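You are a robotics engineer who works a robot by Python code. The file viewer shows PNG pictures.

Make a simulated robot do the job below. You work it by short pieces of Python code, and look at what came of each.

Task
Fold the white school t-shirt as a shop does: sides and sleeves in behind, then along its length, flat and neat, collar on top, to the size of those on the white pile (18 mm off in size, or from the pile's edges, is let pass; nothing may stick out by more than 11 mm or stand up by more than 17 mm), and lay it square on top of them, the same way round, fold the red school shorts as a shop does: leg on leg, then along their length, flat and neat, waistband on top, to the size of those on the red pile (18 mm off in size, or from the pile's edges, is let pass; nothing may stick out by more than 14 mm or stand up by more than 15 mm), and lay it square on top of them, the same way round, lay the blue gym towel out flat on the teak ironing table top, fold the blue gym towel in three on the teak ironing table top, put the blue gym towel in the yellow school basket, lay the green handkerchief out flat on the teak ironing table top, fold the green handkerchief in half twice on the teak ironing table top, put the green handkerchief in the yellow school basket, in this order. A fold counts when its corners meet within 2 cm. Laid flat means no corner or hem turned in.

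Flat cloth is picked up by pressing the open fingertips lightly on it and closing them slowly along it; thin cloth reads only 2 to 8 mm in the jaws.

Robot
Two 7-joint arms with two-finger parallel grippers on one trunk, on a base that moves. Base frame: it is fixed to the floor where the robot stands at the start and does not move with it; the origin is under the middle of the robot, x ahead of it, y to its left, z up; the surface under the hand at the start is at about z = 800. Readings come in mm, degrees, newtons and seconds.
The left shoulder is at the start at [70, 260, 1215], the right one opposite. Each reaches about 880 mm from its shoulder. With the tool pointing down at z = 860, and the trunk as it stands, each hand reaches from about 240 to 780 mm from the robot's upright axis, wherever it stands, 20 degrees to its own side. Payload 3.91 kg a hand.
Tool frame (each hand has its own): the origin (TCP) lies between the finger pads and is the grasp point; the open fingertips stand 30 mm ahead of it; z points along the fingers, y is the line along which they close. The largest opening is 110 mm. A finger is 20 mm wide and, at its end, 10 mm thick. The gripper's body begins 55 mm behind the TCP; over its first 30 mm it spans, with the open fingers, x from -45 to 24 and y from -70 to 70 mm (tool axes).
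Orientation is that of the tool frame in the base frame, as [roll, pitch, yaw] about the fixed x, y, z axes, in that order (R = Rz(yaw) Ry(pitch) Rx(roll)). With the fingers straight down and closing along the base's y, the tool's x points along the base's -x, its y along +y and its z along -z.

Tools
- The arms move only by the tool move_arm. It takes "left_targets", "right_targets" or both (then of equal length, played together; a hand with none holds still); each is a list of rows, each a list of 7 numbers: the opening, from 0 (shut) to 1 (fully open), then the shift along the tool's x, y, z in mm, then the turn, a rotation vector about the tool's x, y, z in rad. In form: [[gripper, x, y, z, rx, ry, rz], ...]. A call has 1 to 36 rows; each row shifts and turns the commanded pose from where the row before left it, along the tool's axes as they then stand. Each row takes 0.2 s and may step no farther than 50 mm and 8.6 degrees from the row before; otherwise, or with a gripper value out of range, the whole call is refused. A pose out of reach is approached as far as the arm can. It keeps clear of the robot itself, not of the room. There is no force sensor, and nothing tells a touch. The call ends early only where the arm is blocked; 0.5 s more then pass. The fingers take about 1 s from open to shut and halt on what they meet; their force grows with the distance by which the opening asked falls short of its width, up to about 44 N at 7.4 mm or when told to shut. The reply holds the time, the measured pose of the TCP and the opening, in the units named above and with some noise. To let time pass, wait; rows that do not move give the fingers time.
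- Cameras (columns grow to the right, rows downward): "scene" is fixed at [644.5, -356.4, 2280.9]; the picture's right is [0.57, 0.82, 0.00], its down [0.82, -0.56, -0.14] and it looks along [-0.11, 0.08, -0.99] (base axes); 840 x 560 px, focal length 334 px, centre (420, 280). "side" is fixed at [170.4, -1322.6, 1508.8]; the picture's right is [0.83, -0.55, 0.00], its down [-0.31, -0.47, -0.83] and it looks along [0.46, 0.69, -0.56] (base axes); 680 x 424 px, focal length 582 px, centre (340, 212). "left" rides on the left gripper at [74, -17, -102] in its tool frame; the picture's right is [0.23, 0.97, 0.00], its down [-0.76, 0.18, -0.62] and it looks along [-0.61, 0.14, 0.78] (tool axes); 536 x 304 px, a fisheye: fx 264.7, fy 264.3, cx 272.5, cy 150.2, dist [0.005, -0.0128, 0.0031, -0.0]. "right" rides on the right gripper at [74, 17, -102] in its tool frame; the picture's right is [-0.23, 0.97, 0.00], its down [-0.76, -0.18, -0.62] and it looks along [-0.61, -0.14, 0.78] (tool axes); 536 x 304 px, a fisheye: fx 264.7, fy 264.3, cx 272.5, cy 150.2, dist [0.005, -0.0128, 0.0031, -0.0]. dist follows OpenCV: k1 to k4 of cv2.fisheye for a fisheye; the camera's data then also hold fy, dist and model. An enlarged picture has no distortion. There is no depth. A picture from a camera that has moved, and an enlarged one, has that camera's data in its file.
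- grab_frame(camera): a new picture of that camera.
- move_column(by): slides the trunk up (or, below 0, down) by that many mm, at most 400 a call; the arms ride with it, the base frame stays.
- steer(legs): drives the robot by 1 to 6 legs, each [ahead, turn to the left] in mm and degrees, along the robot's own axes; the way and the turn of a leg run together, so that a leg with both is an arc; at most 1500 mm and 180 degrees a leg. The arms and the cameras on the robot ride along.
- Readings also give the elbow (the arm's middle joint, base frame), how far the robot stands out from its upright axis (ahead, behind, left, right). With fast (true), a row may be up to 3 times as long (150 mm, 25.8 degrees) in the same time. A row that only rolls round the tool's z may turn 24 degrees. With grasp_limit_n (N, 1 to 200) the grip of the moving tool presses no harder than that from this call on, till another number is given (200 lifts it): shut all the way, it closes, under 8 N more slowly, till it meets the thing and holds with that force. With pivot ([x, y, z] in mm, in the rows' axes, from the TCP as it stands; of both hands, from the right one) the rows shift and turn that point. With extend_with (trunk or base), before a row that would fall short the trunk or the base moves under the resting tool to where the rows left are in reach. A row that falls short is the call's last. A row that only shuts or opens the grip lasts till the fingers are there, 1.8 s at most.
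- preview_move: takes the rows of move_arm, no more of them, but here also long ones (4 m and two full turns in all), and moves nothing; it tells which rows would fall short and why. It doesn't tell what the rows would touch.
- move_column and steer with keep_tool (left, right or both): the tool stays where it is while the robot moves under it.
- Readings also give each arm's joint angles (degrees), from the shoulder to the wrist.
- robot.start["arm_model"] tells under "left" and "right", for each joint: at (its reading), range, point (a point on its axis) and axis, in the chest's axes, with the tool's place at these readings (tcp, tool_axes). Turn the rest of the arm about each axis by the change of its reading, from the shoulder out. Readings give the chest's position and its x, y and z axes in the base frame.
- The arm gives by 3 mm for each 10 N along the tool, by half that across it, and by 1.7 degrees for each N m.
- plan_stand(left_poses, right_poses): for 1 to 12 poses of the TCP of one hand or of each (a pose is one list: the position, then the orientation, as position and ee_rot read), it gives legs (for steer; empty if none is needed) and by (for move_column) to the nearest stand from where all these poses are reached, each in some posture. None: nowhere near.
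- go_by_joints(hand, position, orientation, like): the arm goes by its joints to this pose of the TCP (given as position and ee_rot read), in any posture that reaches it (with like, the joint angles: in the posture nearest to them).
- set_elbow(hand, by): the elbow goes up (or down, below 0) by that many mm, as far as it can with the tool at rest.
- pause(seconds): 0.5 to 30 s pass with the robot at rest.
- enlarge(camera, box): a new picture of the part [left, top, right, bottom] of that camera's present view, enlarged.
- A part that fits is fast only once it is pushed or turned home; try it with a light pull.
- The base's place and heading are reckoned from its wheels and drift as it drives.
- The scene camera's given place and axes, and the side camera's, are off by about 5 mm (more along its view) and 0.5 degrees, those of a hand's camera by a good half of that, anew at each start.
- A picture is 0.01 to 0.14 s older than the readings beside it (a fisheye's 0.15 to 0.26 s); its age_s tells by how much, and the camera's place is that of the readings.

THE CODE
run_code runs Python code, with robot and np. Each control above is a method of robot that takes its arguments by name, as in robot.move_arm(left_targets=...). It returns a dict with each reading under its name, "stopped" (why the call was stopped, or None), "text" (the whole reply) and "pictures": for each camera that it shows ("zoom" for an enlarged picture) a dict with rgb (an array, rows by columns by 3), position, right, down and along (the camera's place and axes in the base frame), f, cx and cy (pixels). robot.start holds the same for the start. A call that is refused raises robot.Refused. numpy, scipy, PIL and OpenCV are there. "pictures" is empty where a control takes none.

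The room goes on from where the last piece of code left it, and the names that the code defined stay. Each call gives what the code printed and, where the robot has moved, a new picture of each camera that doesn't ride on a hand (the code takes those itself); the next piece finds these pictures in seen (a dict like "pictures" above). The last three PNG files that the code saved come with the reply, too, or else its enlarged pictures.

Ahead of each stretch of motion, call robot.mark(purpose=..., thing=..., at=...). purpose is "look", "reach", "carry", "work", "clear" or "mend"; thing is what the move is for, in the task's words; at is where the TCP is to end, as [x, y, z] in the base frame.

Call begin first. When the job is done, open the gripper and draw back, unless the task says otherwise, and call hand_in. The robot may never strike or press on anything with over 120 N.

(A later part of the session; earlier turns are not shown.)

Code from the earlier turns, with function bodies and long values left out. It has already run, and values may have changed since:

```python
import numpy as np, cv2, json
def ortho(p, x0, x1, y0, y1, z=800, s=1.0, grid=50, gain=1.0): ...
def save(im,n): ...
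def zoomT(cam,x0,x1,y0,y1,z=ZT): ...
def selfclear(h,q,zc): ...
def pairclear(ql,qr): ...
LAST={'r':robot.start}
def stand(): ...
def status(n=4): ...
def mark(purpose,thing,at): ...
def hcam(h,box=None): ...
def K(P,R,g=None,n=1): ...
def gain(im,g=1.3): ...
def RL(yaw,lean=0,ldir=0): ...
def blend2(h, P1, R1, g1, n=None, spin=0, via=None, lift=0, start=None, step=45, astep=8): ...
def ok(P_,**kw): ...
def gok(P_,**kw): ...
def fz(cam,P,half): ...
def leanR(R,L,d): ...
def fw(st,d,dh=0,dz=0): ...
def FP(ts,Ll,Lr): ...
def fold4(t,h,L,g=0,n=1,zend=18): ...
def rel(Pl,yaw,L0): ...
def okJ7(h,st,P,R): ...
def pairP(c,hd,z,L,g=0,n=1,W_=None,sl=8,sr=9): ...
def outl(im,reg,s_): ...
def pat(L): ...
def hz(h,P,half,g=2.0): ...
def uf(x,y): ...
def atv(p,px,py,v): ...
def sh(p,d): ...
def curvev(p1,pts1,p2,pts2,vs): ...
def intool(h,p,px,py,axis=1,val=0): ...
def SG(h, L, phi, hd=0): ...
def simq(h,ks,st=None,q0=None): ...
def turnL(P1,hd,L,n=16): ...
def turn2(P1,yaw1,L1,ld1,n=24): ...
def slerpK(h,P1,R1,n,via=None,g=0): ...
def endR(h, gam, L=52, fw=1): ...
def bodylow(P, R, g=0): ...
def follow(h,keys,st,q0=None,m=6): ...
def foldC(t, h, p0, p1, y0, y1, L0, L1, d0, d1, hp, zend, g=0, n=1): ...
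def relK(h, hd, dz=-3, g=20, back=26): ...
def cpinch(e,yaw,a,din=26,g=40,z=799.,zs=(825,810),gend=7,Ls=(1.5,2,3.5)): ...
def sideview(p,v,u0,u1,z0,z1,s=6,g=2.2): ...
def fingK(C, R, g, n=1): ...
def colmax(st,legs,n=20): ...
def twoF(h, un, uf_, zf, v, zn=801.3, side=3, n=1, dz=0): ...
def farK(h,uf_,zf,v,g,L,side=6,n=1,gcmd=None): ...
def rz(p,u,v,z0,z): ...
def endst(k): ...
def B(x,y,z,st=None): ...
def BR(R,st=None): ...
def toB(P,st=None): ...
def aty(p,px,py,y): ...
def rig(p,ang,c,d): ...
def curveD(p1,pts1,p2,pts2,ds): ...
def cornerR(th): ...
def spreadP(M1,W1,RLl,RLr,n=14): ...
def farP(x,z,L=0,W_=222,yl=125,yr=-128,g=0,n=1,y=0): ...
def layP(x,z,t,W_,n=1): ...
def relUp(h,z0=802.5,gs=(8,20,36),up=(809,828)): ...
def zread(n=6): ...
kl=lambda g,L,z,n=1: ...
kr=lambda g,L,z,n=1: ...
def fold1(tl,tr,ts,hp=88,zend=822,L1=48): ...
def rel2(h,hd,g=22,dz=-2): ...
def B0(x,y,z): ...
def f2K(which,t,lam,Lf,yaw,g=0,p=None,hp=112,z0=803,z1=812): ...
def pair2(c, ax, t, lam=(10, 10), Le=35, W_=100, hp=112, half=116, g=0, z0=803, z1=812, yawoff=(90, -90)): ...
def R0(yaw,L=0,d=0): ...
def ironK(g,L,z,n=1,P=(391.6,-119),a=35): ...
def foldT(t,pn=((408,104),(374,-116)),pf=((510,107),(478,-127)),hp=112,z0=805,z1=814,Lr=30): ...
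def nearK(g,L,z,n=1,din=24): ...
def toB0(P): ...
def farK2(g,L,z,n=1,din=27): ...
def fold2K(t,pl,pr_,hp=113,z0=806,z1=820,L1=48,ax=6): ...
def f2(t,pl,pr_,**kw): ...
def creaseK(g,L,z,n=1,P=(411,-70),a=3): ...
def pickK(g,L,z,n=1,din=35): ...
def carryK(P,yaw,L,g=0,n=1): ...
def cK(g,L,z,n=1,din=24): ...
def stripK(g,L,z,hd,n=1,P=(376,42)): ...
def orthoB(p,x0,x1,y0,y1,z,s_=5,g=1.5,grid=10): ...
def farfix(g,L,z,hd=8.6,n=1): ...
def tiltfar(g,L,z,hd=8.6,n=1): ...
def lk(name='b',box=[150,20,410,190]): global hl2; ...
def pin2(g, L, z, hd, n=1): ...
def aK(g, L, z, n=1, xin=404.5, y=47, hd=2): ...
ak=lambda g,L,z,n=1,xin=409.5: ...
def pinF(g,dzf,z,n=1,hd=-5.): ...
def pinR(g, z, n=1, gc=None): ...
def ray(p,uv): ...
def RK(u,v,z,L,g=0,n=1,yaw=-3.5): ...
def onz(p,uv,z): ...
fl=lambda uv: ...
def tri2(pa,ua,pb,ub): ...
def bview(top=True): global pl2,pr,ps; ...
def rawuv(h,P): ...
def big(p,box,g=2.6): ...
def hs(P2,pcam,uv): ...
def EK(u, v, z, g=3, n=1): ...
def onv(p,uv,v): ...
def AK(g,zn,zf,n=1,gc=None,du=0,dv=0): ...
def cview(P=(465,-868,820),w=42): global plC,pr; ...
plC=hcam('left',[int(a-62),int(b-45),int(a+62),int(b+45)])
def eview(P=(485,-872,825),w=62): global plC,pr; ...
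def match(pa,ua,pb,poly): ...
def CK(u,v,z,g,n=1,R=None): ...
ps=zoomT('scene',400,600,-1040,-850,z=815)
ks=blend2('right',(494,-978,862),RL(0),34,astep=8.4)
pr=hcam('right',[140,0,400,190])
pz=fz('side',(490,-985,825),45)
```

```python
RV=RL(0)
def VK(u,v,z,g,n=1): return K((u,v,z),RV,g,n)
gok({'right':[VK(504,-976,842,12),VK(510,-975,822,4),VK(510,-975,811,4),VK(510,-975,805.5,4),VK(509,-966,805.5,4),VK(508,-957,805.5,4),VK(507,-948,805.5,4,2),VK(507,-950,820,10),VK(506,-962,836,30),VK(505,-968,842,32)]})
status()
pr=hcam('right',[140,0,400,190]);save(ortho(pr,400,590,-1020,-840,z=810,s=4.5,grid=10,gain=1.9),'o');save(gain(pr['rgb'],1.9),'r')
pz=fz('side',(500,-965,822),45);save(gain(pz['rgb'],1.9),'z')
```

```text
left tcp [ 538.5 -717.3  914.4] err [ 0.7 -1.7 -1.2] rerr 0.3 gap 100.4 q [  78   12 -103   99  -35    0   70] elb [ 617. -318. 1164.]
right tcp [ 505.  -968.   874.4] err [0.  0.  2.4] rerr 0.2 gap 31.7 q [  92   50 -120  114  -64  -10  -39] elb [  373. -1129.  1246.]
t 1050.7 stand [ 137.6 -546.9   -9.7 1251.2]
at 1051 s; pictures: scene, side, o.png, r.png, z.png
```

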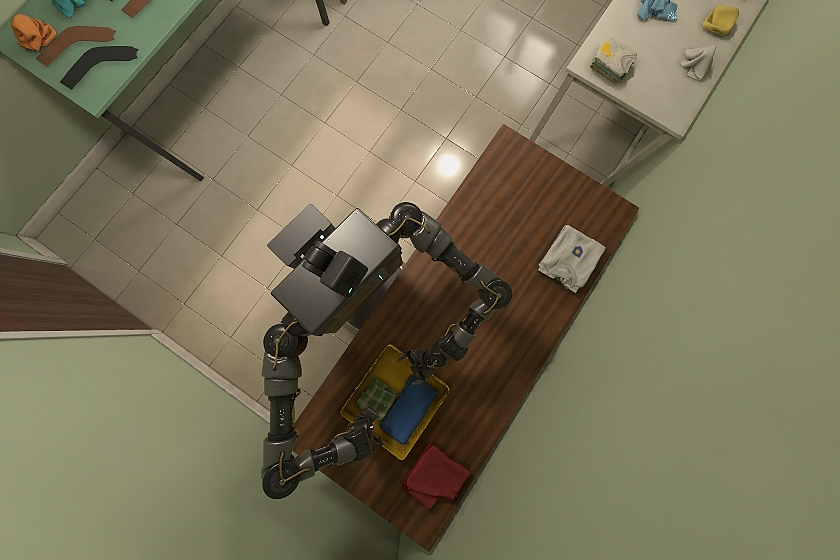

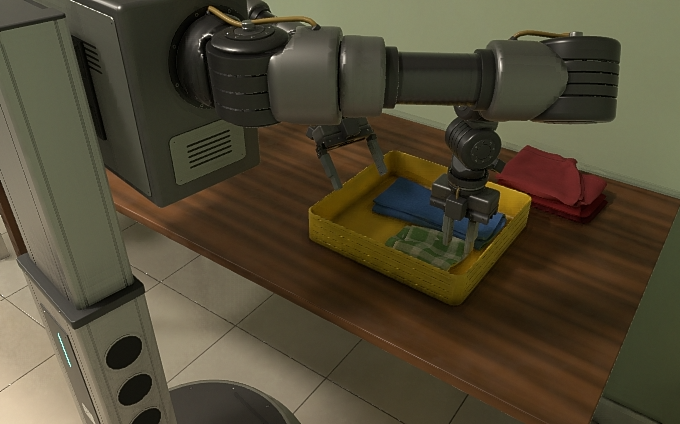

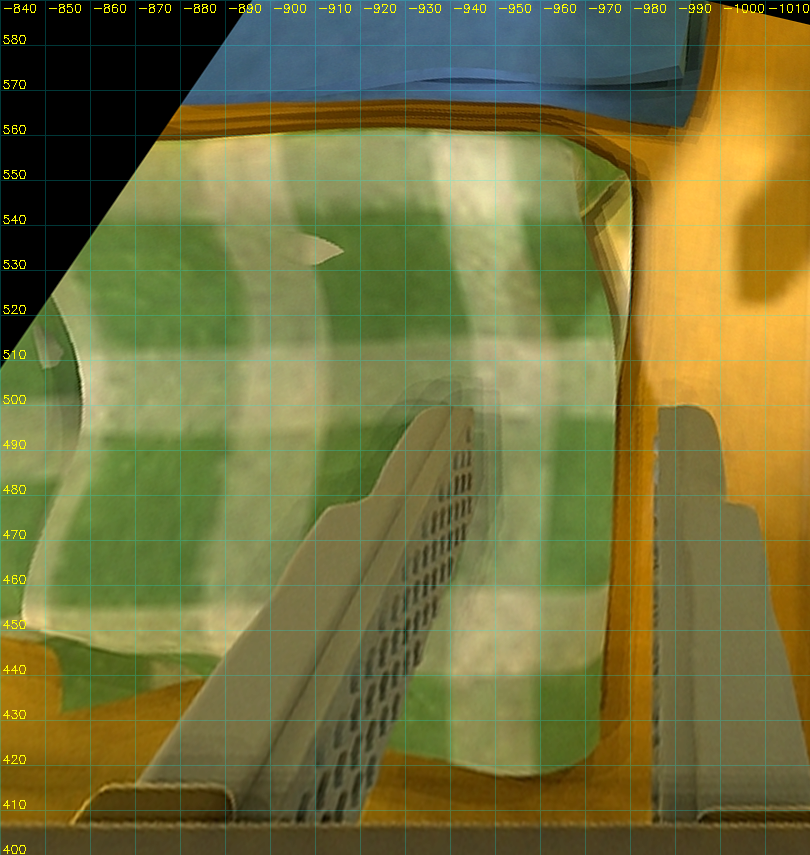

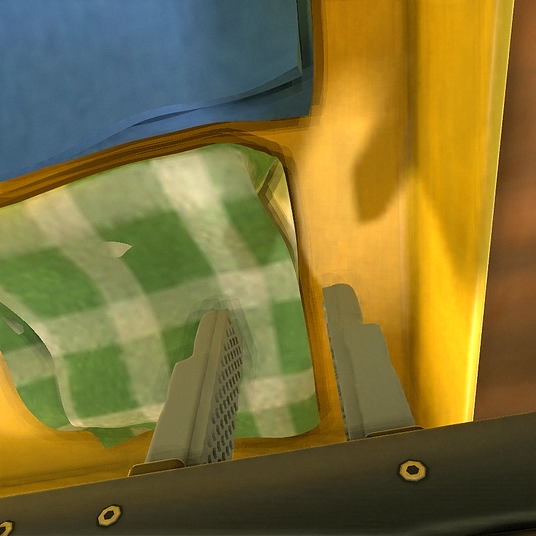

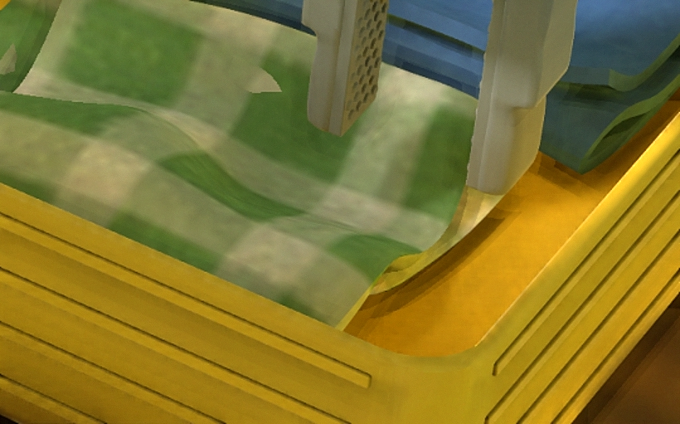

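```python
PI2=np.array([506.,-940.])
def pinB(g,z,n=1,gc=None,dz=1.5):
    L=min(3,np.degrees(np.arcsin(dz/max(g,10))))
    return K((PI2[0],PI2[1]-g/2,z-g/2*np.sin(np.radians(L))),RL(0,L,90),g if gc is None else gc,n)
k=pinB(48,800);assert k[1][1,1]*k[1][2,1]>0
gok({'right':[pinB(46,826),pinB(48,813),pinB(48,806),pinB(48,802.5,2),pinB(41,802.5),pinB(34,802.5),pinB(28,802.5),pinB(22,802.5)]})
status()
pr=hcam('right',[175,50,375,185]);save(gain(pr['rgb'],1.9),'r')
pz=fz('side',(500,-950,822),45);save(gain(pz['rgb'],1.9),'z')
eview((495,-870,820),66)
```

```text
left tcp [ 538.1 -717.2  914.9] err [ 0.3 -1.5 -0.7] rerr 0.3 gap 100.4 q [  78   12 -103   99  -35    0   70] elb [ 619. -317. 1167.]
right tcp [ 507.1 -954.1  836.3] err [ 1.1 -1.5  4.4] rerr 0.3 gap 20.4 q [  87   49 -120  110  -58  -10  -42] elb [  380. -1125.  1220.]
t 1052.8 stand [ 136.5 -546.8   -9.7 1252.9]
at 1053 s; pictures: scene, side, z.png, l2.png, r.png
```

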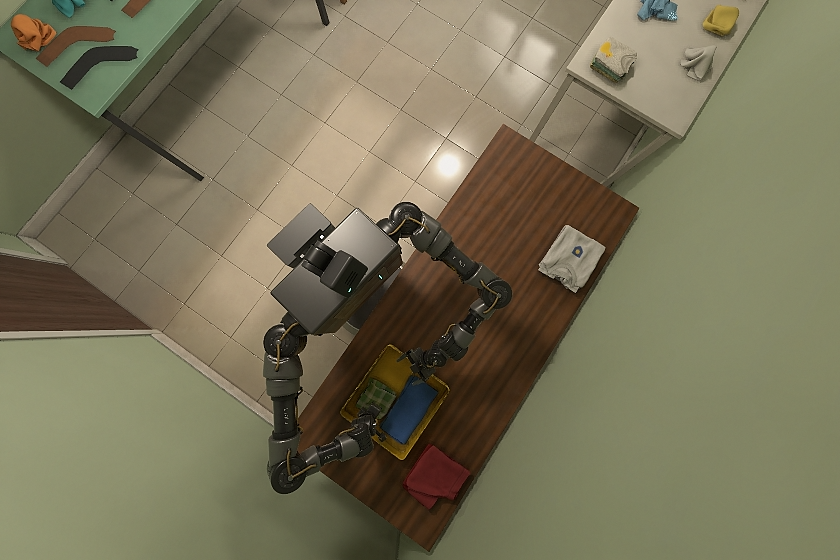

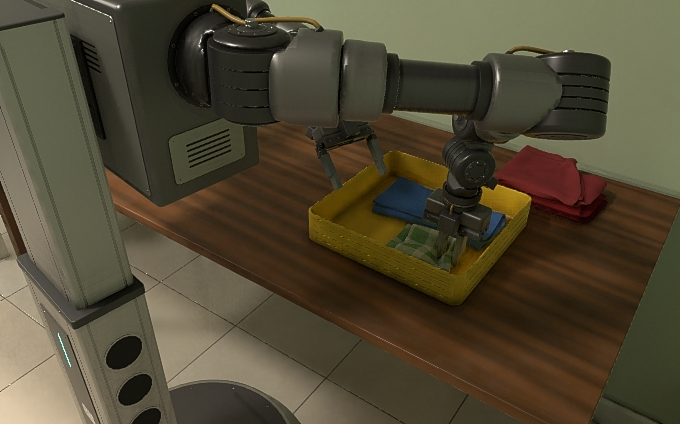

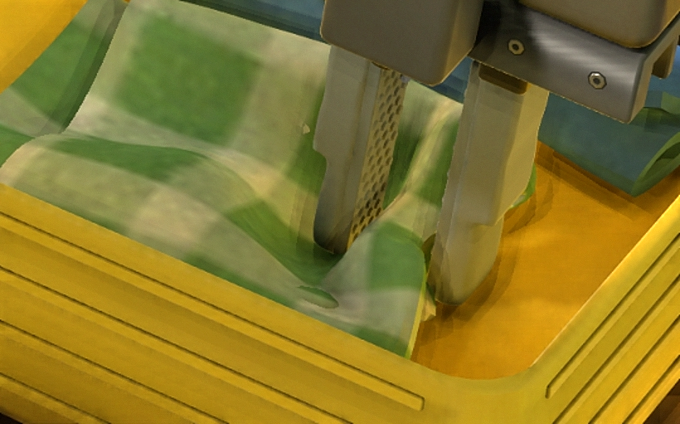

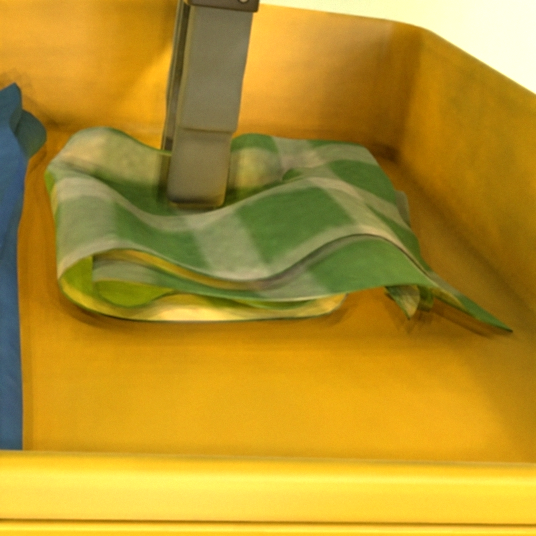

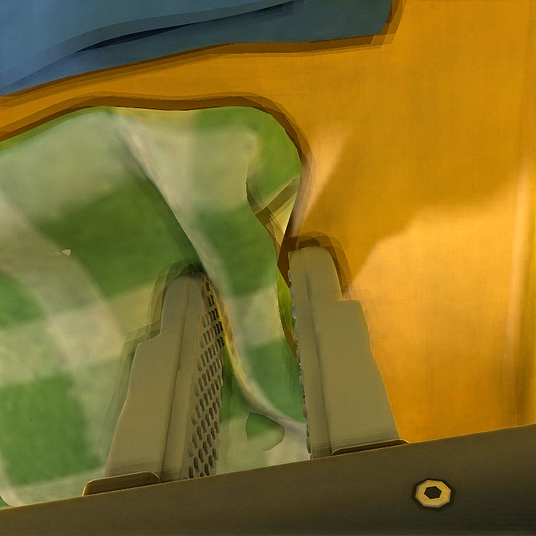

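```python
pr=hcam('right',[235,85,315,160]);save(gain(pr['rgb'],2.0),'r')
pz=fz('side',(500,-960,815),22);save(gain(pz['rgb'],2.0),'z')
save(ortho(pr,470,550,-1000,-920,z=807,s=8,grid=10,gain=2),'o')
```

```text
at 1053 s; pictures: r.png, z.png, o.png
```

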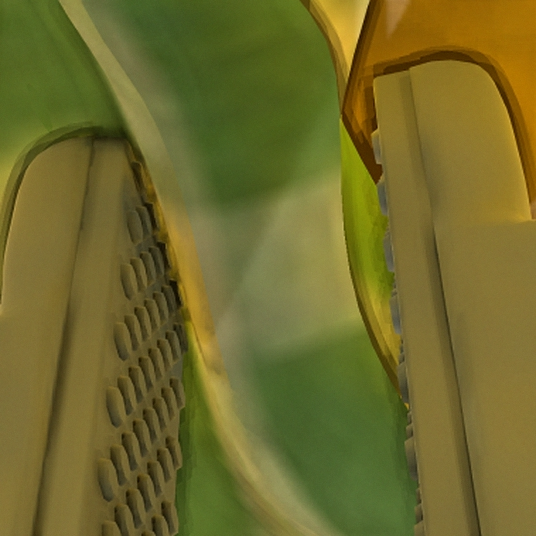

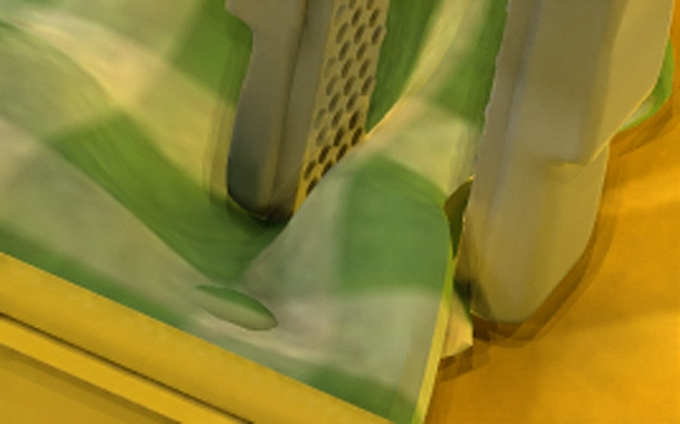

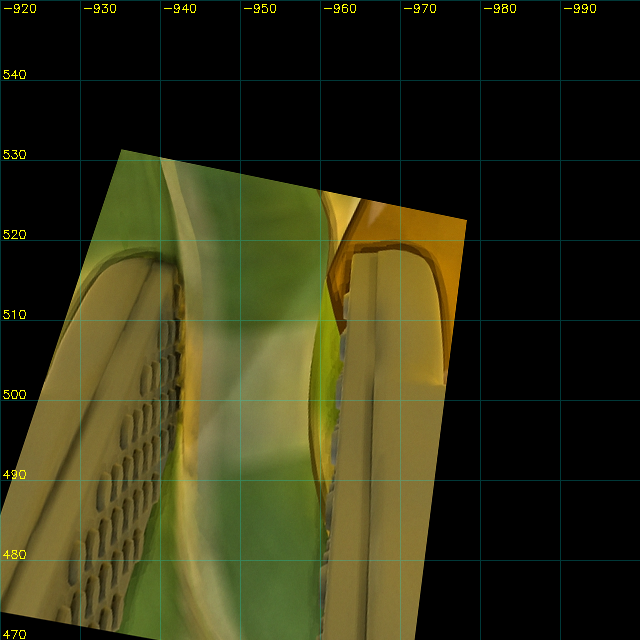

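```python
gok({'right':[pinB(16,802.5),pinB(11,802.5),pinB(7,802.5,1,4),pinB(6,802.5,3,0)]})
status()
def RK(u,v,z,L,g=0,n=1,yaw=0): return K((u,v,z),RL(yaw,L,yaw+90),g,n)
ks=[RK(506,-942,815,4),RK(506,-938,832,9),RK(505,-928,851,16),RK(504,-915,870,23),RK(503,-900,889,30),RK(503,-884,906,37),RK(502,-867,922,44),RK(502,-851,936,50),RK(502,-838,947,52),RK(502,-832,952,52)]
print([np.round(bodylow(k[0],k[1])) for k in ks[:5]])
gok({'right':ks})
status()
pz=fz('side',(495,-820,885),100);save(gain(pz['rgb'],1.5),'z')
a,b=rawuv('left',(495,-815,865));plC=hcam('left',[int(a-95),int(max(0,b-80)),int(a+95),int(b+70)]);save(gain(plC['rgb'][::-1,::-1].copy(),1.9),'l2')
pr=hcam('right',[220,20,420,190]);save(gain(pr['rgb'],1.8),'r')
```

```text
left tcp [ 538.  -717.1  914.8] err [ 0.2 -1.4 -0.8] rerr 0.3 gap 100.4 q [  78   12 -103   99  -35    0   70] elb [ 618. -319. 1167.]
right tcp [ 506.  -945.6  836.9] err [-0.  -1.   4.6] rerr 0.2 gap 12.8 q [  86   48 -120  110  -58  -11  -41] elb [  383. -1122.  1220.]
t 1054.3 stand [ 136.4 -546.9   -9.7 1252.9]
[array([925., 844.]), array([935., 860.]), array([942., 877.]), array([948., 894.]), array([954., 910.])]
left tcp [ 538.5 -717.5  914.5] err [ 0.7 -1.8 -1.1] rerr 0.3 gap 100.4 q [  78   12 -102  100  -35    0   70] elb [ 619. -319. 1164.]
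right tcp [ 500.9 -858.4  970.8] err [-1.1 -2.8  0.3] rerr 0.4 gap 5.9 q [  87   64 -108  115  -36   30  -44] elb [  293. -1173.  1231.]
t 1056.9 stand [ 135.5 -546.8   -9.7 1246.9]
at 1058 s; pictures: scene, side, z.png, l2.png, r.png
```

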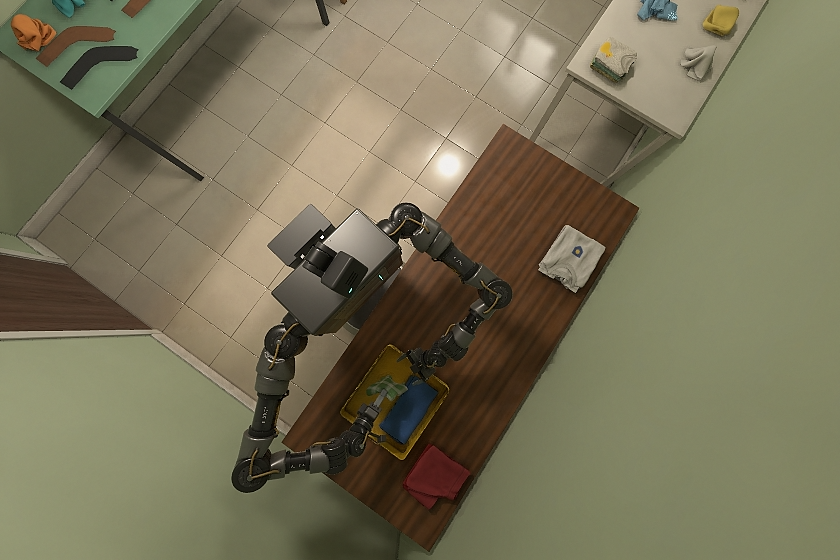

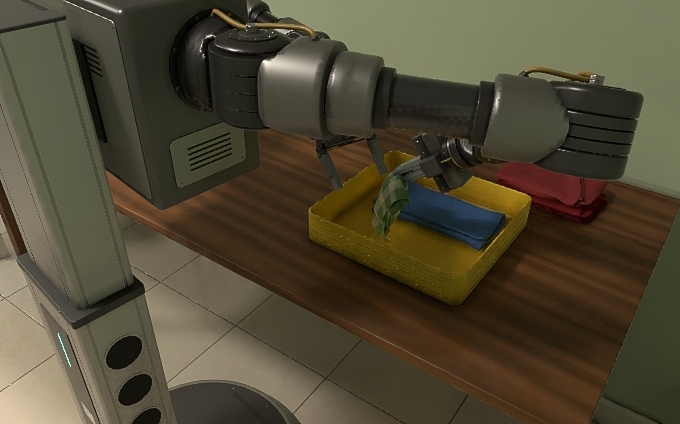

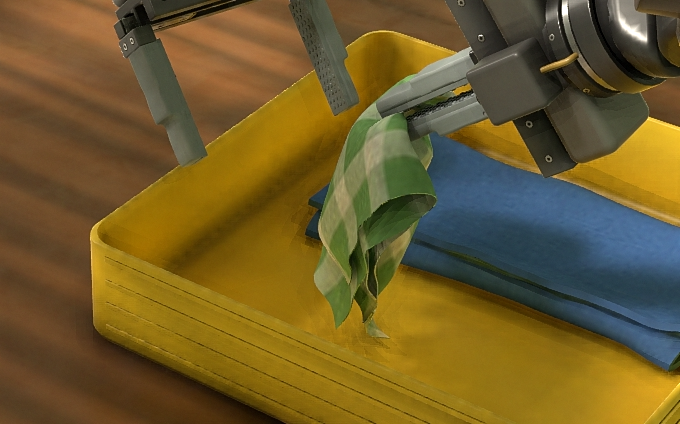

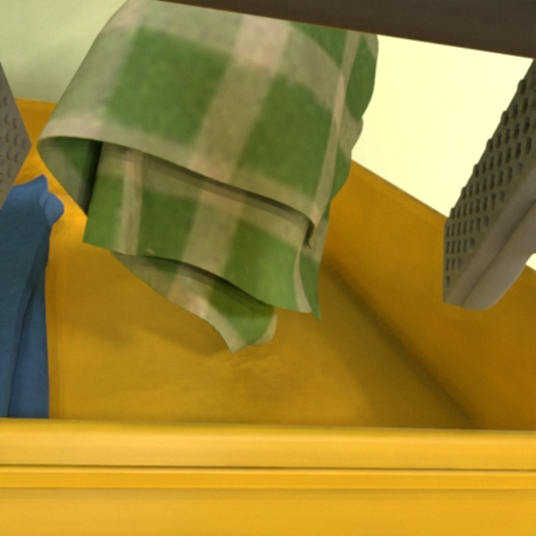

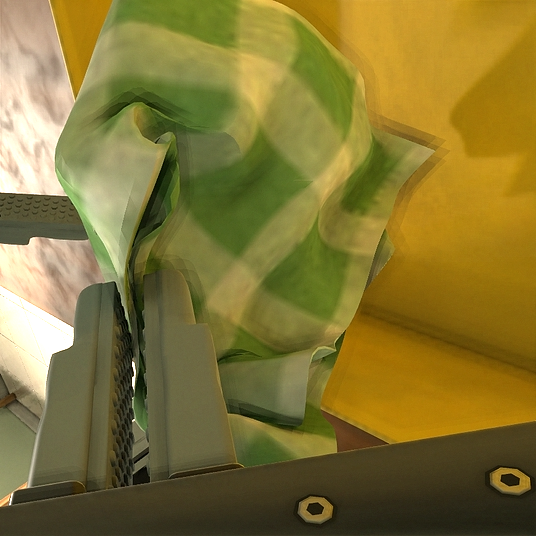

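```python
Dc,e=tri2(plC,fl((233,352)),pr,(440,145));print(Dc,e, tri2(pz,(388,337),pr,(440,145)),tri2(plC,fl((233,352)),pz,(388,337)))
pz2=fz('side',(490,-825,850),42);save(gain(pz2['rgb'],1.9),'z')
pr2=hcam('right',[305,45,405,145]);save(gain(pr2['rgb'],2.0),'r')
a,b=rawuv('left',(490,-820,838));plD=hcam('left',[int(a-45),int(max(0,b-36)),int(a+45),int(b+36)]);save(gain(plD['rgb'][::-1,::-1].copy(),2.3),'l3')
```

```text
[ 491.1 -831.3  806.4] 0.1 (array([ 497.2, -846.8,  815.8]), 18.1) (array([ 493.6, -848.5,  804.3]), 18.8)
at 1058 s; pictures: z.png, r.png, l3.png
```

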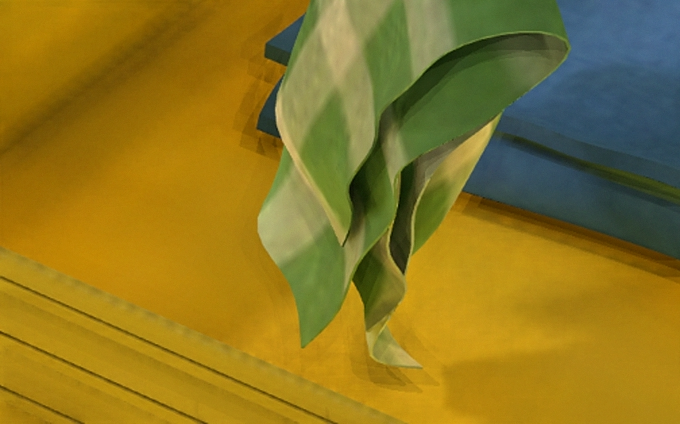

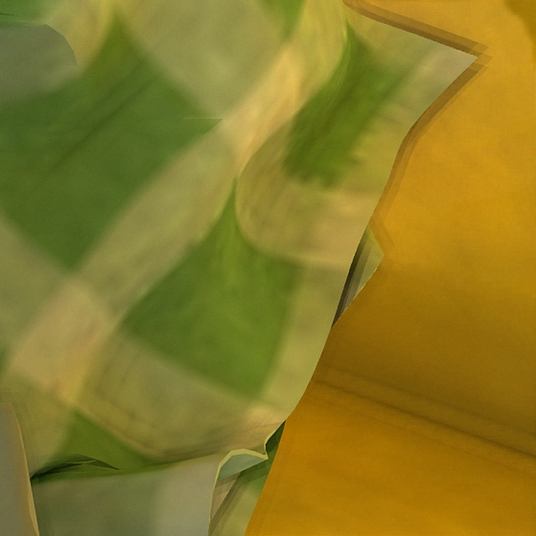

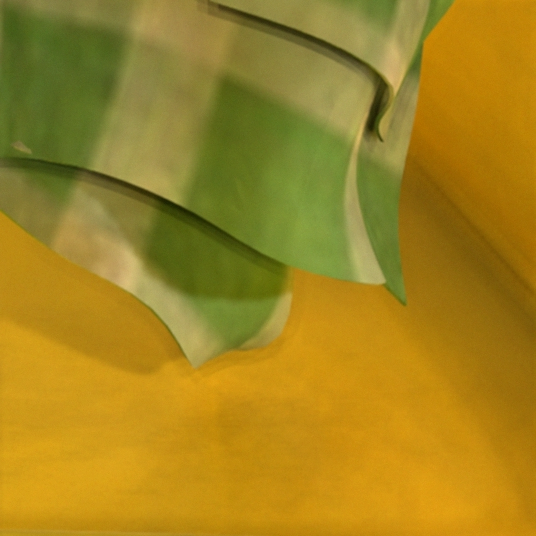

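```python
gok({'right':[RK(502,-833,961,52),RK(502,-834,968,52)]})
def hview(P):
    global pz2,pr2,plD
    pz2=fz('side',P,50);save(gain(pz2['rgb'],1.9),'z')
    pr2=hcam('right',[260,30,420,180]);save(gain(pr2['rgb'],2.0),'r')
    a,b=rawuv('left',P);plD=hcam('left',[int(a-62),int(max(0,b-50)),int(a+62),int(b+50)]);save(gain(plD['rgb'][::-1,::-1].copy(),2.3),'l3')
hview((488,-825,845))
```

```text
at 1059 s; pictures: scene, side, z.png, r.png, l3.png
```

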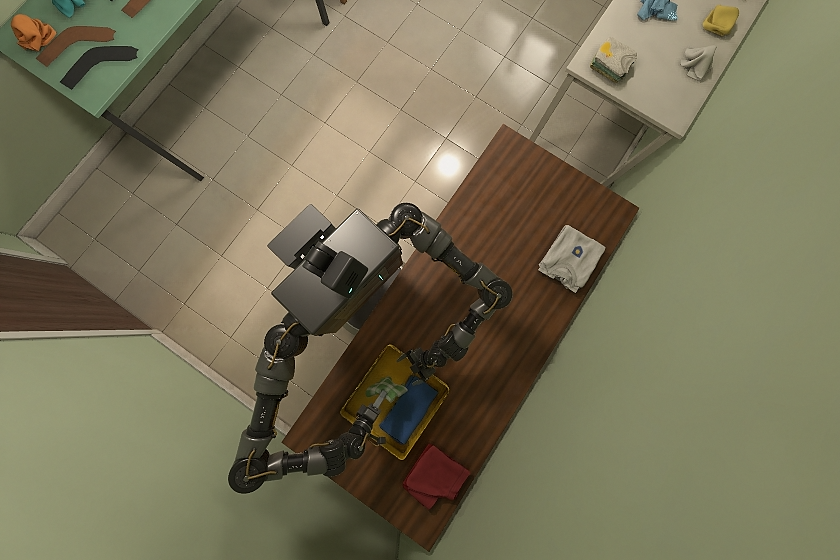

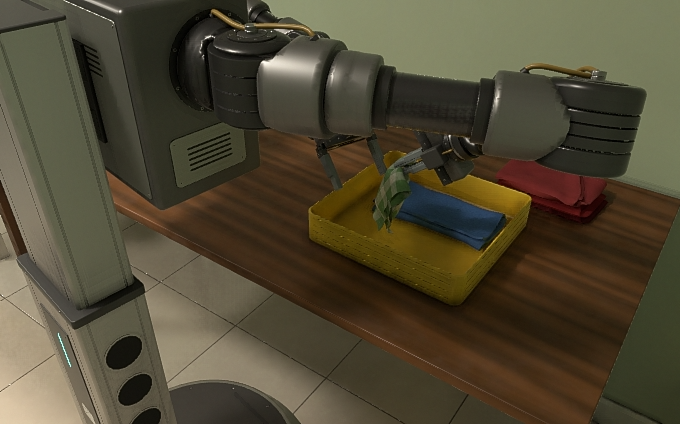

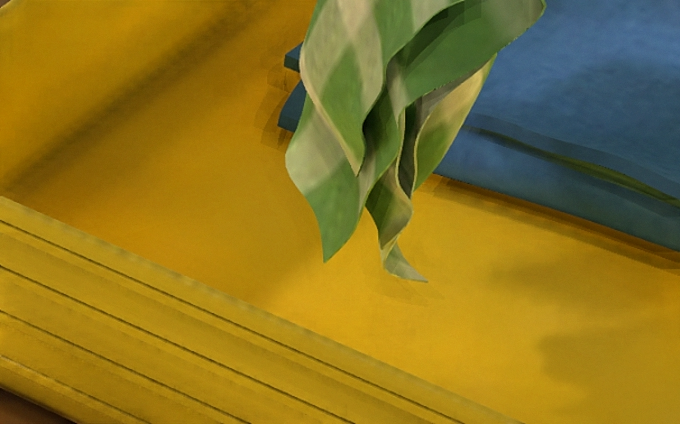

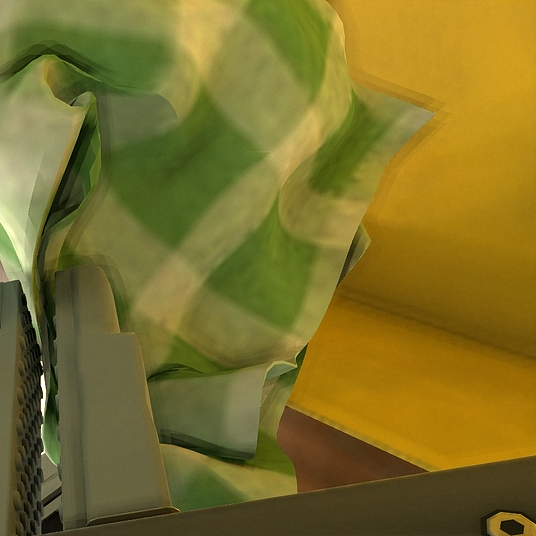

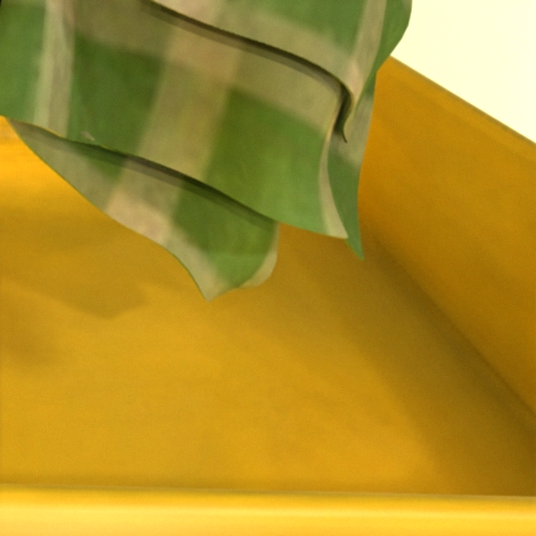

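```python
wipe=[RK(502,-820,995,46),RK(501,-795,1022,39),RK(500,-760,1040,32),RK(499,-720,1044,26),RK(498,-682,1038,22),RK(498,-658,1018,20),RK(498,-655,990,20),RK(498,-672,966,20),RK(499,-700,948,20),RK(499,-728,928,20),RK(500,-756,909,21),RK(500,-784,894,22),RK(501,-812,885,23),RK(501,-840,881,24),RK(502,-868,880,25),RK(502,-896,880,25),RK(502,-920,879,25)]
RLp=leanR(RL(25,30,270),8,180)
lp=blend2('left',(640,-500,940),RLp,6,n=8,via=(600,-640,945))
rl=simq('left',lp);rr=simq('right',wipe)
print(rl[-1],all(a for a,b in rl),all(a for a,b in rr),[b for a,b in rr][3:8:2])
print([round(pairclear(np.radians(rl[min(i+3,7)][1]),np.radians(b[1]))) for i,b in enumerate(rr)])
print([tuple(np.round(selfclear('right',np.radians(b[1]),stand()[3]))) for a,b in rr[3:9]])
print(ok({'left':lp}),ok({'right':wipe}))
for k in lp: print((k[0]+30*k[1][:,2]).round(),(k[0]+k[1]@[74,-17,-102]).round(),np.round(bodylow(k[0],k[1])))
# pin poses
for P in[(480,-845,806),(436,-862,806),(436,-830,806)]:
    for R in(RLp,leanR(RL(15,36,270),12,180)):
        print(P,simq('left',blend2('left',P,R,4,start=endst(lp[-1])),q0=np.radians(rl[-1][1]))[-1])
```

```text
(True, [97, 39, -113, 110, -42, 11, 20]) True True [[108, 38, -100, 133, -55, 12, 0], [107, 23, -101, 131, -57, 6, 10], [100, 24, -105, 130, -56, -1, 4]]
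[200, 223, 223, 218, 206, 185, 172, 182, 201, 222, 242, 273, 299, 326, 350, 378, 400]
Traceback (most recent call last):
  File "code531", line 7, in <module>
    print([tuple(np.round(selfclear('right',np.radians(b[1]),stand()[3]))) for a,b in rr[3:9]])
                          ~~~~~~~~~^^^^^^^^^^^^^^^^^^^^^^^^^^^^^^^^^^^^^
  File "code11", line 18, in selfclear
    C=caps(h,q)
  File "code11", line 11, in caps
    p,R,pts,ax=fk(h,q);s=-1 if h=='left' else 1
               ~~^^^^^
  File "code9", line 11, in fk
    Ri=rotm(a,q[i]-m['at'][i]);R=Ri@R;t=Ri@(t-p)+p
              ~^^^
IndexError: invalid index to scalar variable.
at 1059 s; pictures: none, as the robot has not moved
```

```python
print([tuple(np.round(selfclear('right',np.radians(b),stand()[3])).tolist()) for a,b in rr[3:9]])
print(ok({'left':lp}),ok({'right':wipe}))
for k in lp: print((k[0]+30*k[1][:,2]).round(),(k[0]+k[1]@[74,-17,-102]).round(),np.round(bodylow(k[0],k[1])))
for P in[(480,-845,806),(436,-862,806),(436,-830,806)]:
    for R in(RLp,leanR(RL(15,36,270),12,180)):
        print(P,simq('left',blend2('left',P,R,4,start=endst(lp[-1])),q0=np.radians(rl[-1][1]))[-1])
```

```text
[(211.0, 314.0), (203.0, 308.0), (198.0, 293.0), (200.0, 264.0), (198.0, 239.0), (204.0, 222.0)]
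(True, 'every row is in reach') (True, 'every row is in reach')
[ 542. -719.  902.] [ 585. -581.  949.] [950. 917.]
[ 557. -695.  912.] [ 606. -559.  963.] [964. 927.]
[ 575. -664.  923.] [ 628. -532.  977.] [979. 938.]
[ 592. -629.  931.] [ 650. -501.  991.] [992. 947.]
[ 609. -591.  937.] [ 671. -468. 1002.] [998. 953.]
[ 623. -555.  940.] [ 688. -437. 1010.] [1001.  957.]
[ 633. -523.  940.] [ 702. -411. 1016.] [1002.  958.]
[ 640. -500.  940.] [ 712. -394. 1022.] [1003.  958.]
(480, -845, 806) (True, [76, -15, -112, 78, -38, -9, 36])
(480, -845, 806) (True, [73, -11, -112, 80, -31, -8, 23])
(436, -862, 806) (True, [74, -19, -112, 80, -39, -13, 40])
(436, -862, 806) (True, [72, -15, -113, 82, -31, -13, 27])
(436, -830, 806) (True, [75, -15, -113, 87, -39, -17, 41])
(436, -830, 806) (True, [72, -10, -113, 89, -31, -16, 26])
at 1059 s; pictures: scene, side
```

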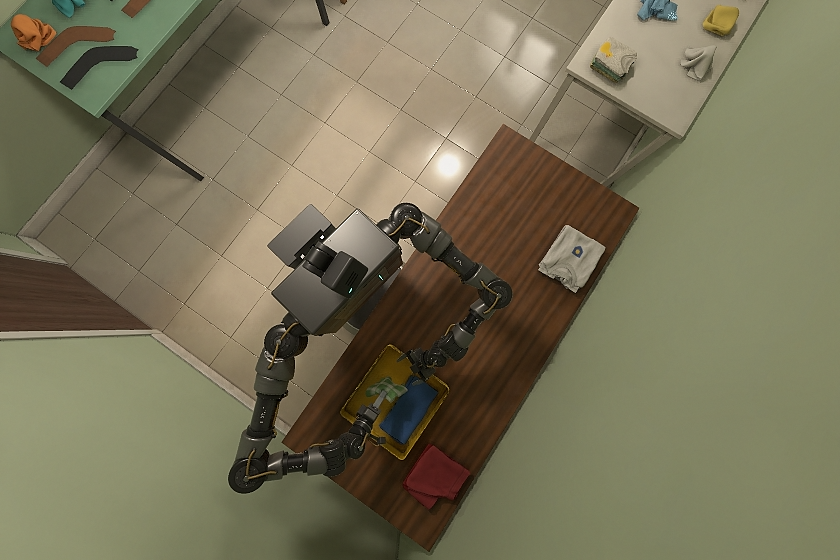

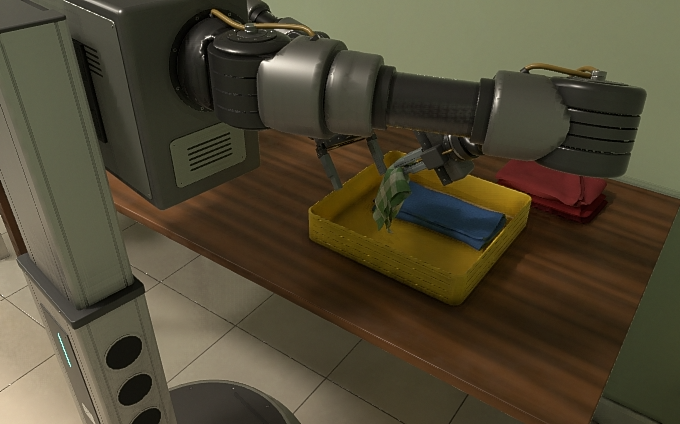

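```python
mark('mend','green handkerchief',(502,-930,905))
r1=[RK(502,-834,976,51),RK(502,-832,985,49),RK(502,-828,994,47),RK(502,-816,1007,43)]+wipe[1:]
l1=lp+[lp[-1]]*(len(r1)-len(lp))
gok({'left':l1,'right':r1})
status()
ps=zoomT('scene',390,600,-980,-720,z=820);save(ortho(ps,390,600,-980,-720,z=806,s=3.6,grid=10,gain=1.7),'s')
pz2=fz('side',(495,-860,840),90);save(gain(pz2['rgb'],1.7),'z')
pr2=hcam('right',[150,0,420,190]);save(gain(pr2['rgb'],1.9),'r')
```

```text
left tcp [ 643.2 -486.8  965.4] err [-0.4 -1.8 -0.3] rerr 0.2 gap 5.9 q [  96   38 -113  110  -42   10   19] elb [ 592. -143. 1274.]
right tcp [ 501.9 -934.3  907.9] err [-0.1 -1.6  1.7] rerr 0.4 gap 5.9 q [  92   60 -115  112  -52   11  -49] elb [  319. -1159.  1244.]
t 1064.8 stand [ 137.4 -545.8   -9.7 1253. ]
at 1065 s; pictures: scene, side, s.png, z.png, r.png
```

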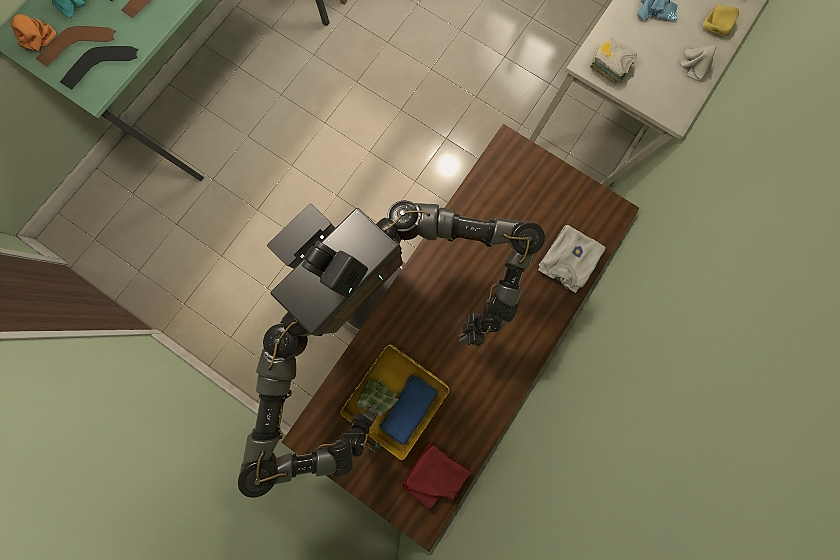

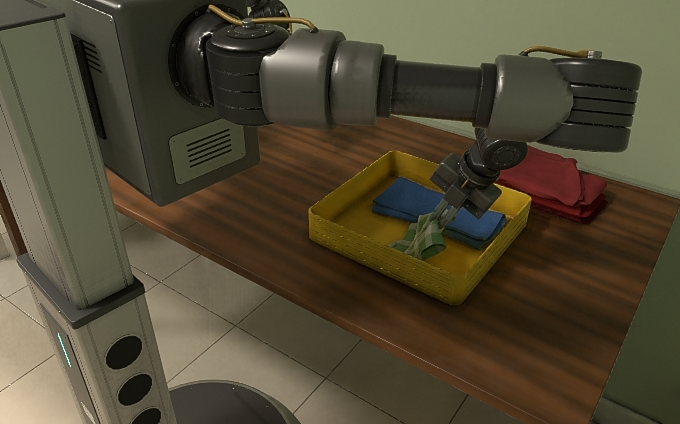

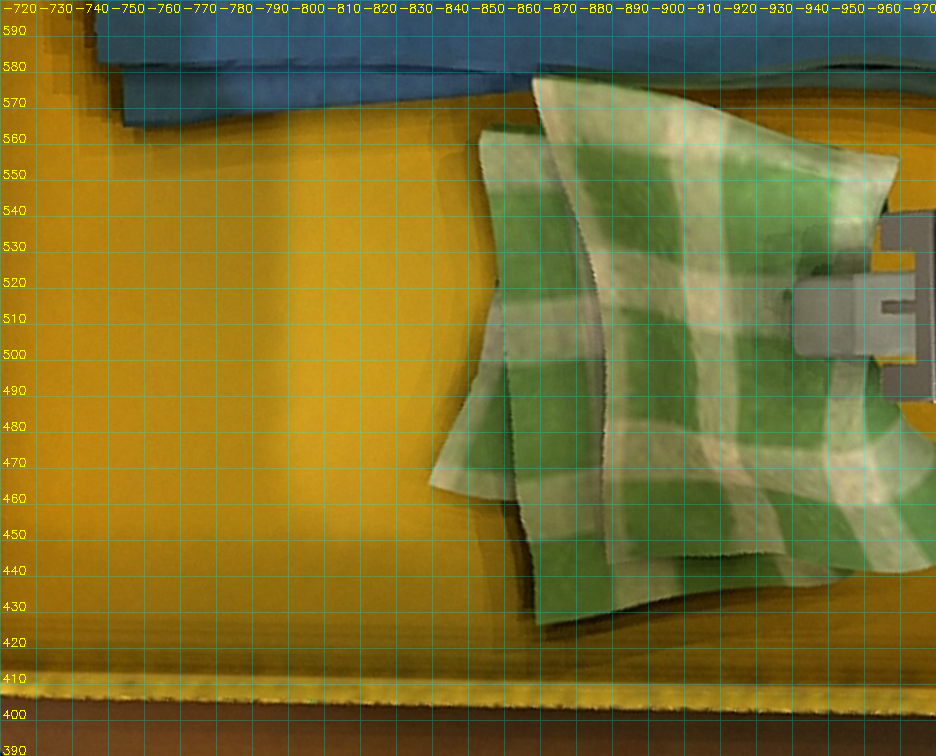

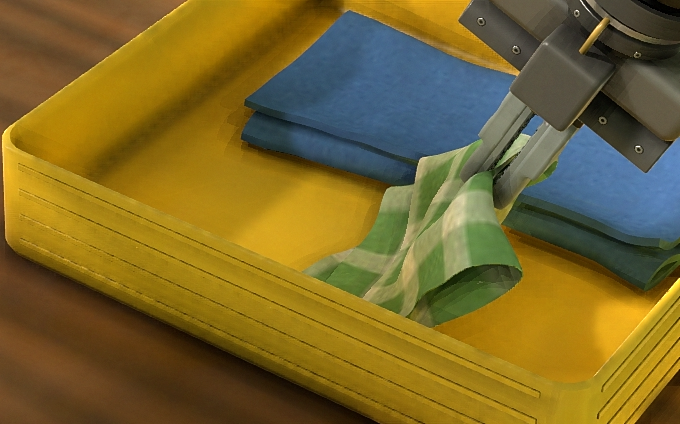

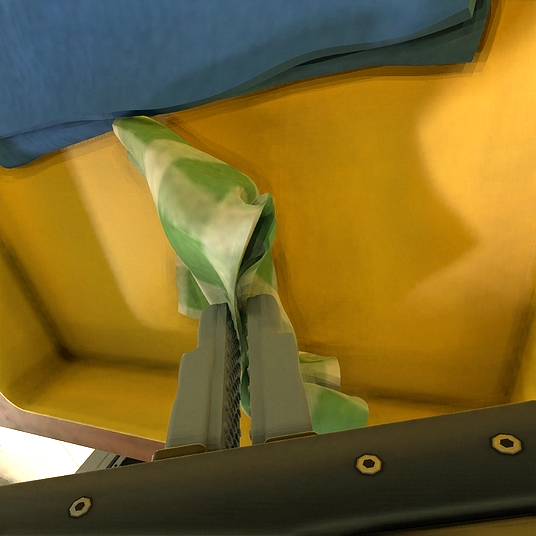

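```python
RLp=leanR(RL(15,36,270),12,180)
mark('reach','green handkerchief',(470,-810,850))
lp=blend2('left',(478,-790,872),RLp,4,via=(520,-720,965))
qr=np.radians(LAST['r']['right_joint angles']);rl=simq('left',lp)
print([round(pairclear(np.radians(b),qr)) for a,b in rl],all(a for a,b in rl))
def lowpts(k):
    P,R=k[0],k[1];pts=np.array([[x,y,z] for x in(-45,24) for y in(-70,70) for z in(-55,-85,-130)]+[[74+a,-17+b,-102+c] for a in(-20,20) for b in(-20,20) for c in(-20,20)])
    W=P+pts@R.T;return W
def rimclear(k):
    # least distance of the gripper body's corners and edges to the rim (z 866) and walls
    P,R=k[0],k[1];g=np.linspace(0,1,7)
    body=np.array([[x,y,z] for x in(-24,0,24) for y in np.linspace(-70,70,9) for z in np.linspace(-55,-130,6)]+[[-45,y,z] for y in(-22,0,22) for z in(-55,-75,-95)]+[[74+a,-17+b,-102+c] for a in(-20,20) for b in(-20,20) for c in(-20,20)])
    W=P+body@R.T;du=np.minimum(abs(W[:,0]-403),abs(W[:,0]-722));dv=np.minimum(abs(W[:,1]+695),abs(W[:,1]+1028))
    inu=(W[:,0]>395)&(W[:,0]<730);inv=(W[:,1]<-688)&(W[:,1]>-1035)
    d=np.minimum(np.where(inv,du,999),np.where(inu,dv,999));return round(float(np.hypot(d,np.maximum(0,W[:,2]-866)).min()),1),round(float(W[:,2].min()))
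print([rimclear(k) for k in lp]);print([rimclear(K(P,RLp,4)) for P in[(462,-825,808),(430,-845,808),(430,-820,808)]])
print([(k[0]+30*k[1][:,2]).round() for k in lp])
```

```text
[369, 327, 286, 242, 197, 163, 129, 104, 92, 87] True
[(235.6, 979), (214.2, 980), (193.3, 979), (171.6, 974), (146.9, 966), (120.6, 955), (94.4, 940), (70.0, 924), (48.9, 909), (33.2, 896)]
[(2.7, 832), (0.1, 832), (0.1, 832)]
[array([ 625., -528.,  943.]), array([ 605., -563.,  945.]), array([ 583., -604.,  945.]), array([ 561., -644.,  942.]), array([ 540., -682.,  936.]), array([ 521., -716.,  925.]), array([ 505., -744.,  912.]), array([ 493., -765.,  898.]), array([ 484., -780.,  883.]), array([ 478., -790.,  872.])]
at 1065 s; pictures: none, as the robot has not moved
```

```python
RLp=leanR(RL(15,34,270),12,180)
lp=blend2('left',(476,-822,866),RLp,4,via=(515,-745,970))
n=len(lp);rp=[RK(502,-920-42*min(1,(i+1)/6),879-2*min(1,(i+1)/6),25) for i in range(n)]
rl=simq('left',lp);rr=simq('right',rp)
print([round(pairclear(np.radians(a[1]),np.radians(b[1]))) for a,b in zip(rl,rr)],[rimclear(k) for k in lp[-3:]],rimclear(rp[-1]),[rimclear(K(P,RLp,4)) for P in[(460,-862,808),(430,-862,808)]])
gok({'left':lp,'right':rp})
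status()
ps=zoomT('scene',390,600,-1010,-800,z=820);save(ortho(ps,390,600,-1010,-800,z=806,s=4,grid=10,gain=1.7),'s')
def lview(P,w=60,g=2.2):
    a,b=rawuv('left',P);p=hcam('left',[int(max(0,a-w)),int(max(0,b-w*.75)),int(min(536,a+w)),int(min(304,b+w*.75))]);return p
plD=lview((470,-890,815),85);save(gain(plD['rgb'],2.2),'l3')
save(ortho(plD,400,560,-960,-820,z=806,s=5,grid=10,gain=2.2),'o')
```

```text
[382, 343, 308, 259, 231, 192, 157, 132, 107, 94, 89] [(55.2, 921), (40.9, 906), (33.0, 893)] (67.3, 924) [(24.1, 835), (0.5, 835)]
left tcp [ 480.4 -804.8  886.9] err [-0.7  0.4 -3.4] rerr 0.0 gap 4.3 q [  81   -8 -110   91  -35   -9   32] elb [ 595. -446. 1178.]
right tcp [ 502.2 -974.3  906.2] err [0.2 0.4 2. ] rerr 0.4 gap 5.9 q [  93   63 -116  107  -53   15  -56] elb [  299. -1166.  1247.]
t 1068.4 stand [ 137.6 -546.8   -9.7 1251.2]
at 1068 s; pictures: scene, side, s.png, l3.png, o.png
```

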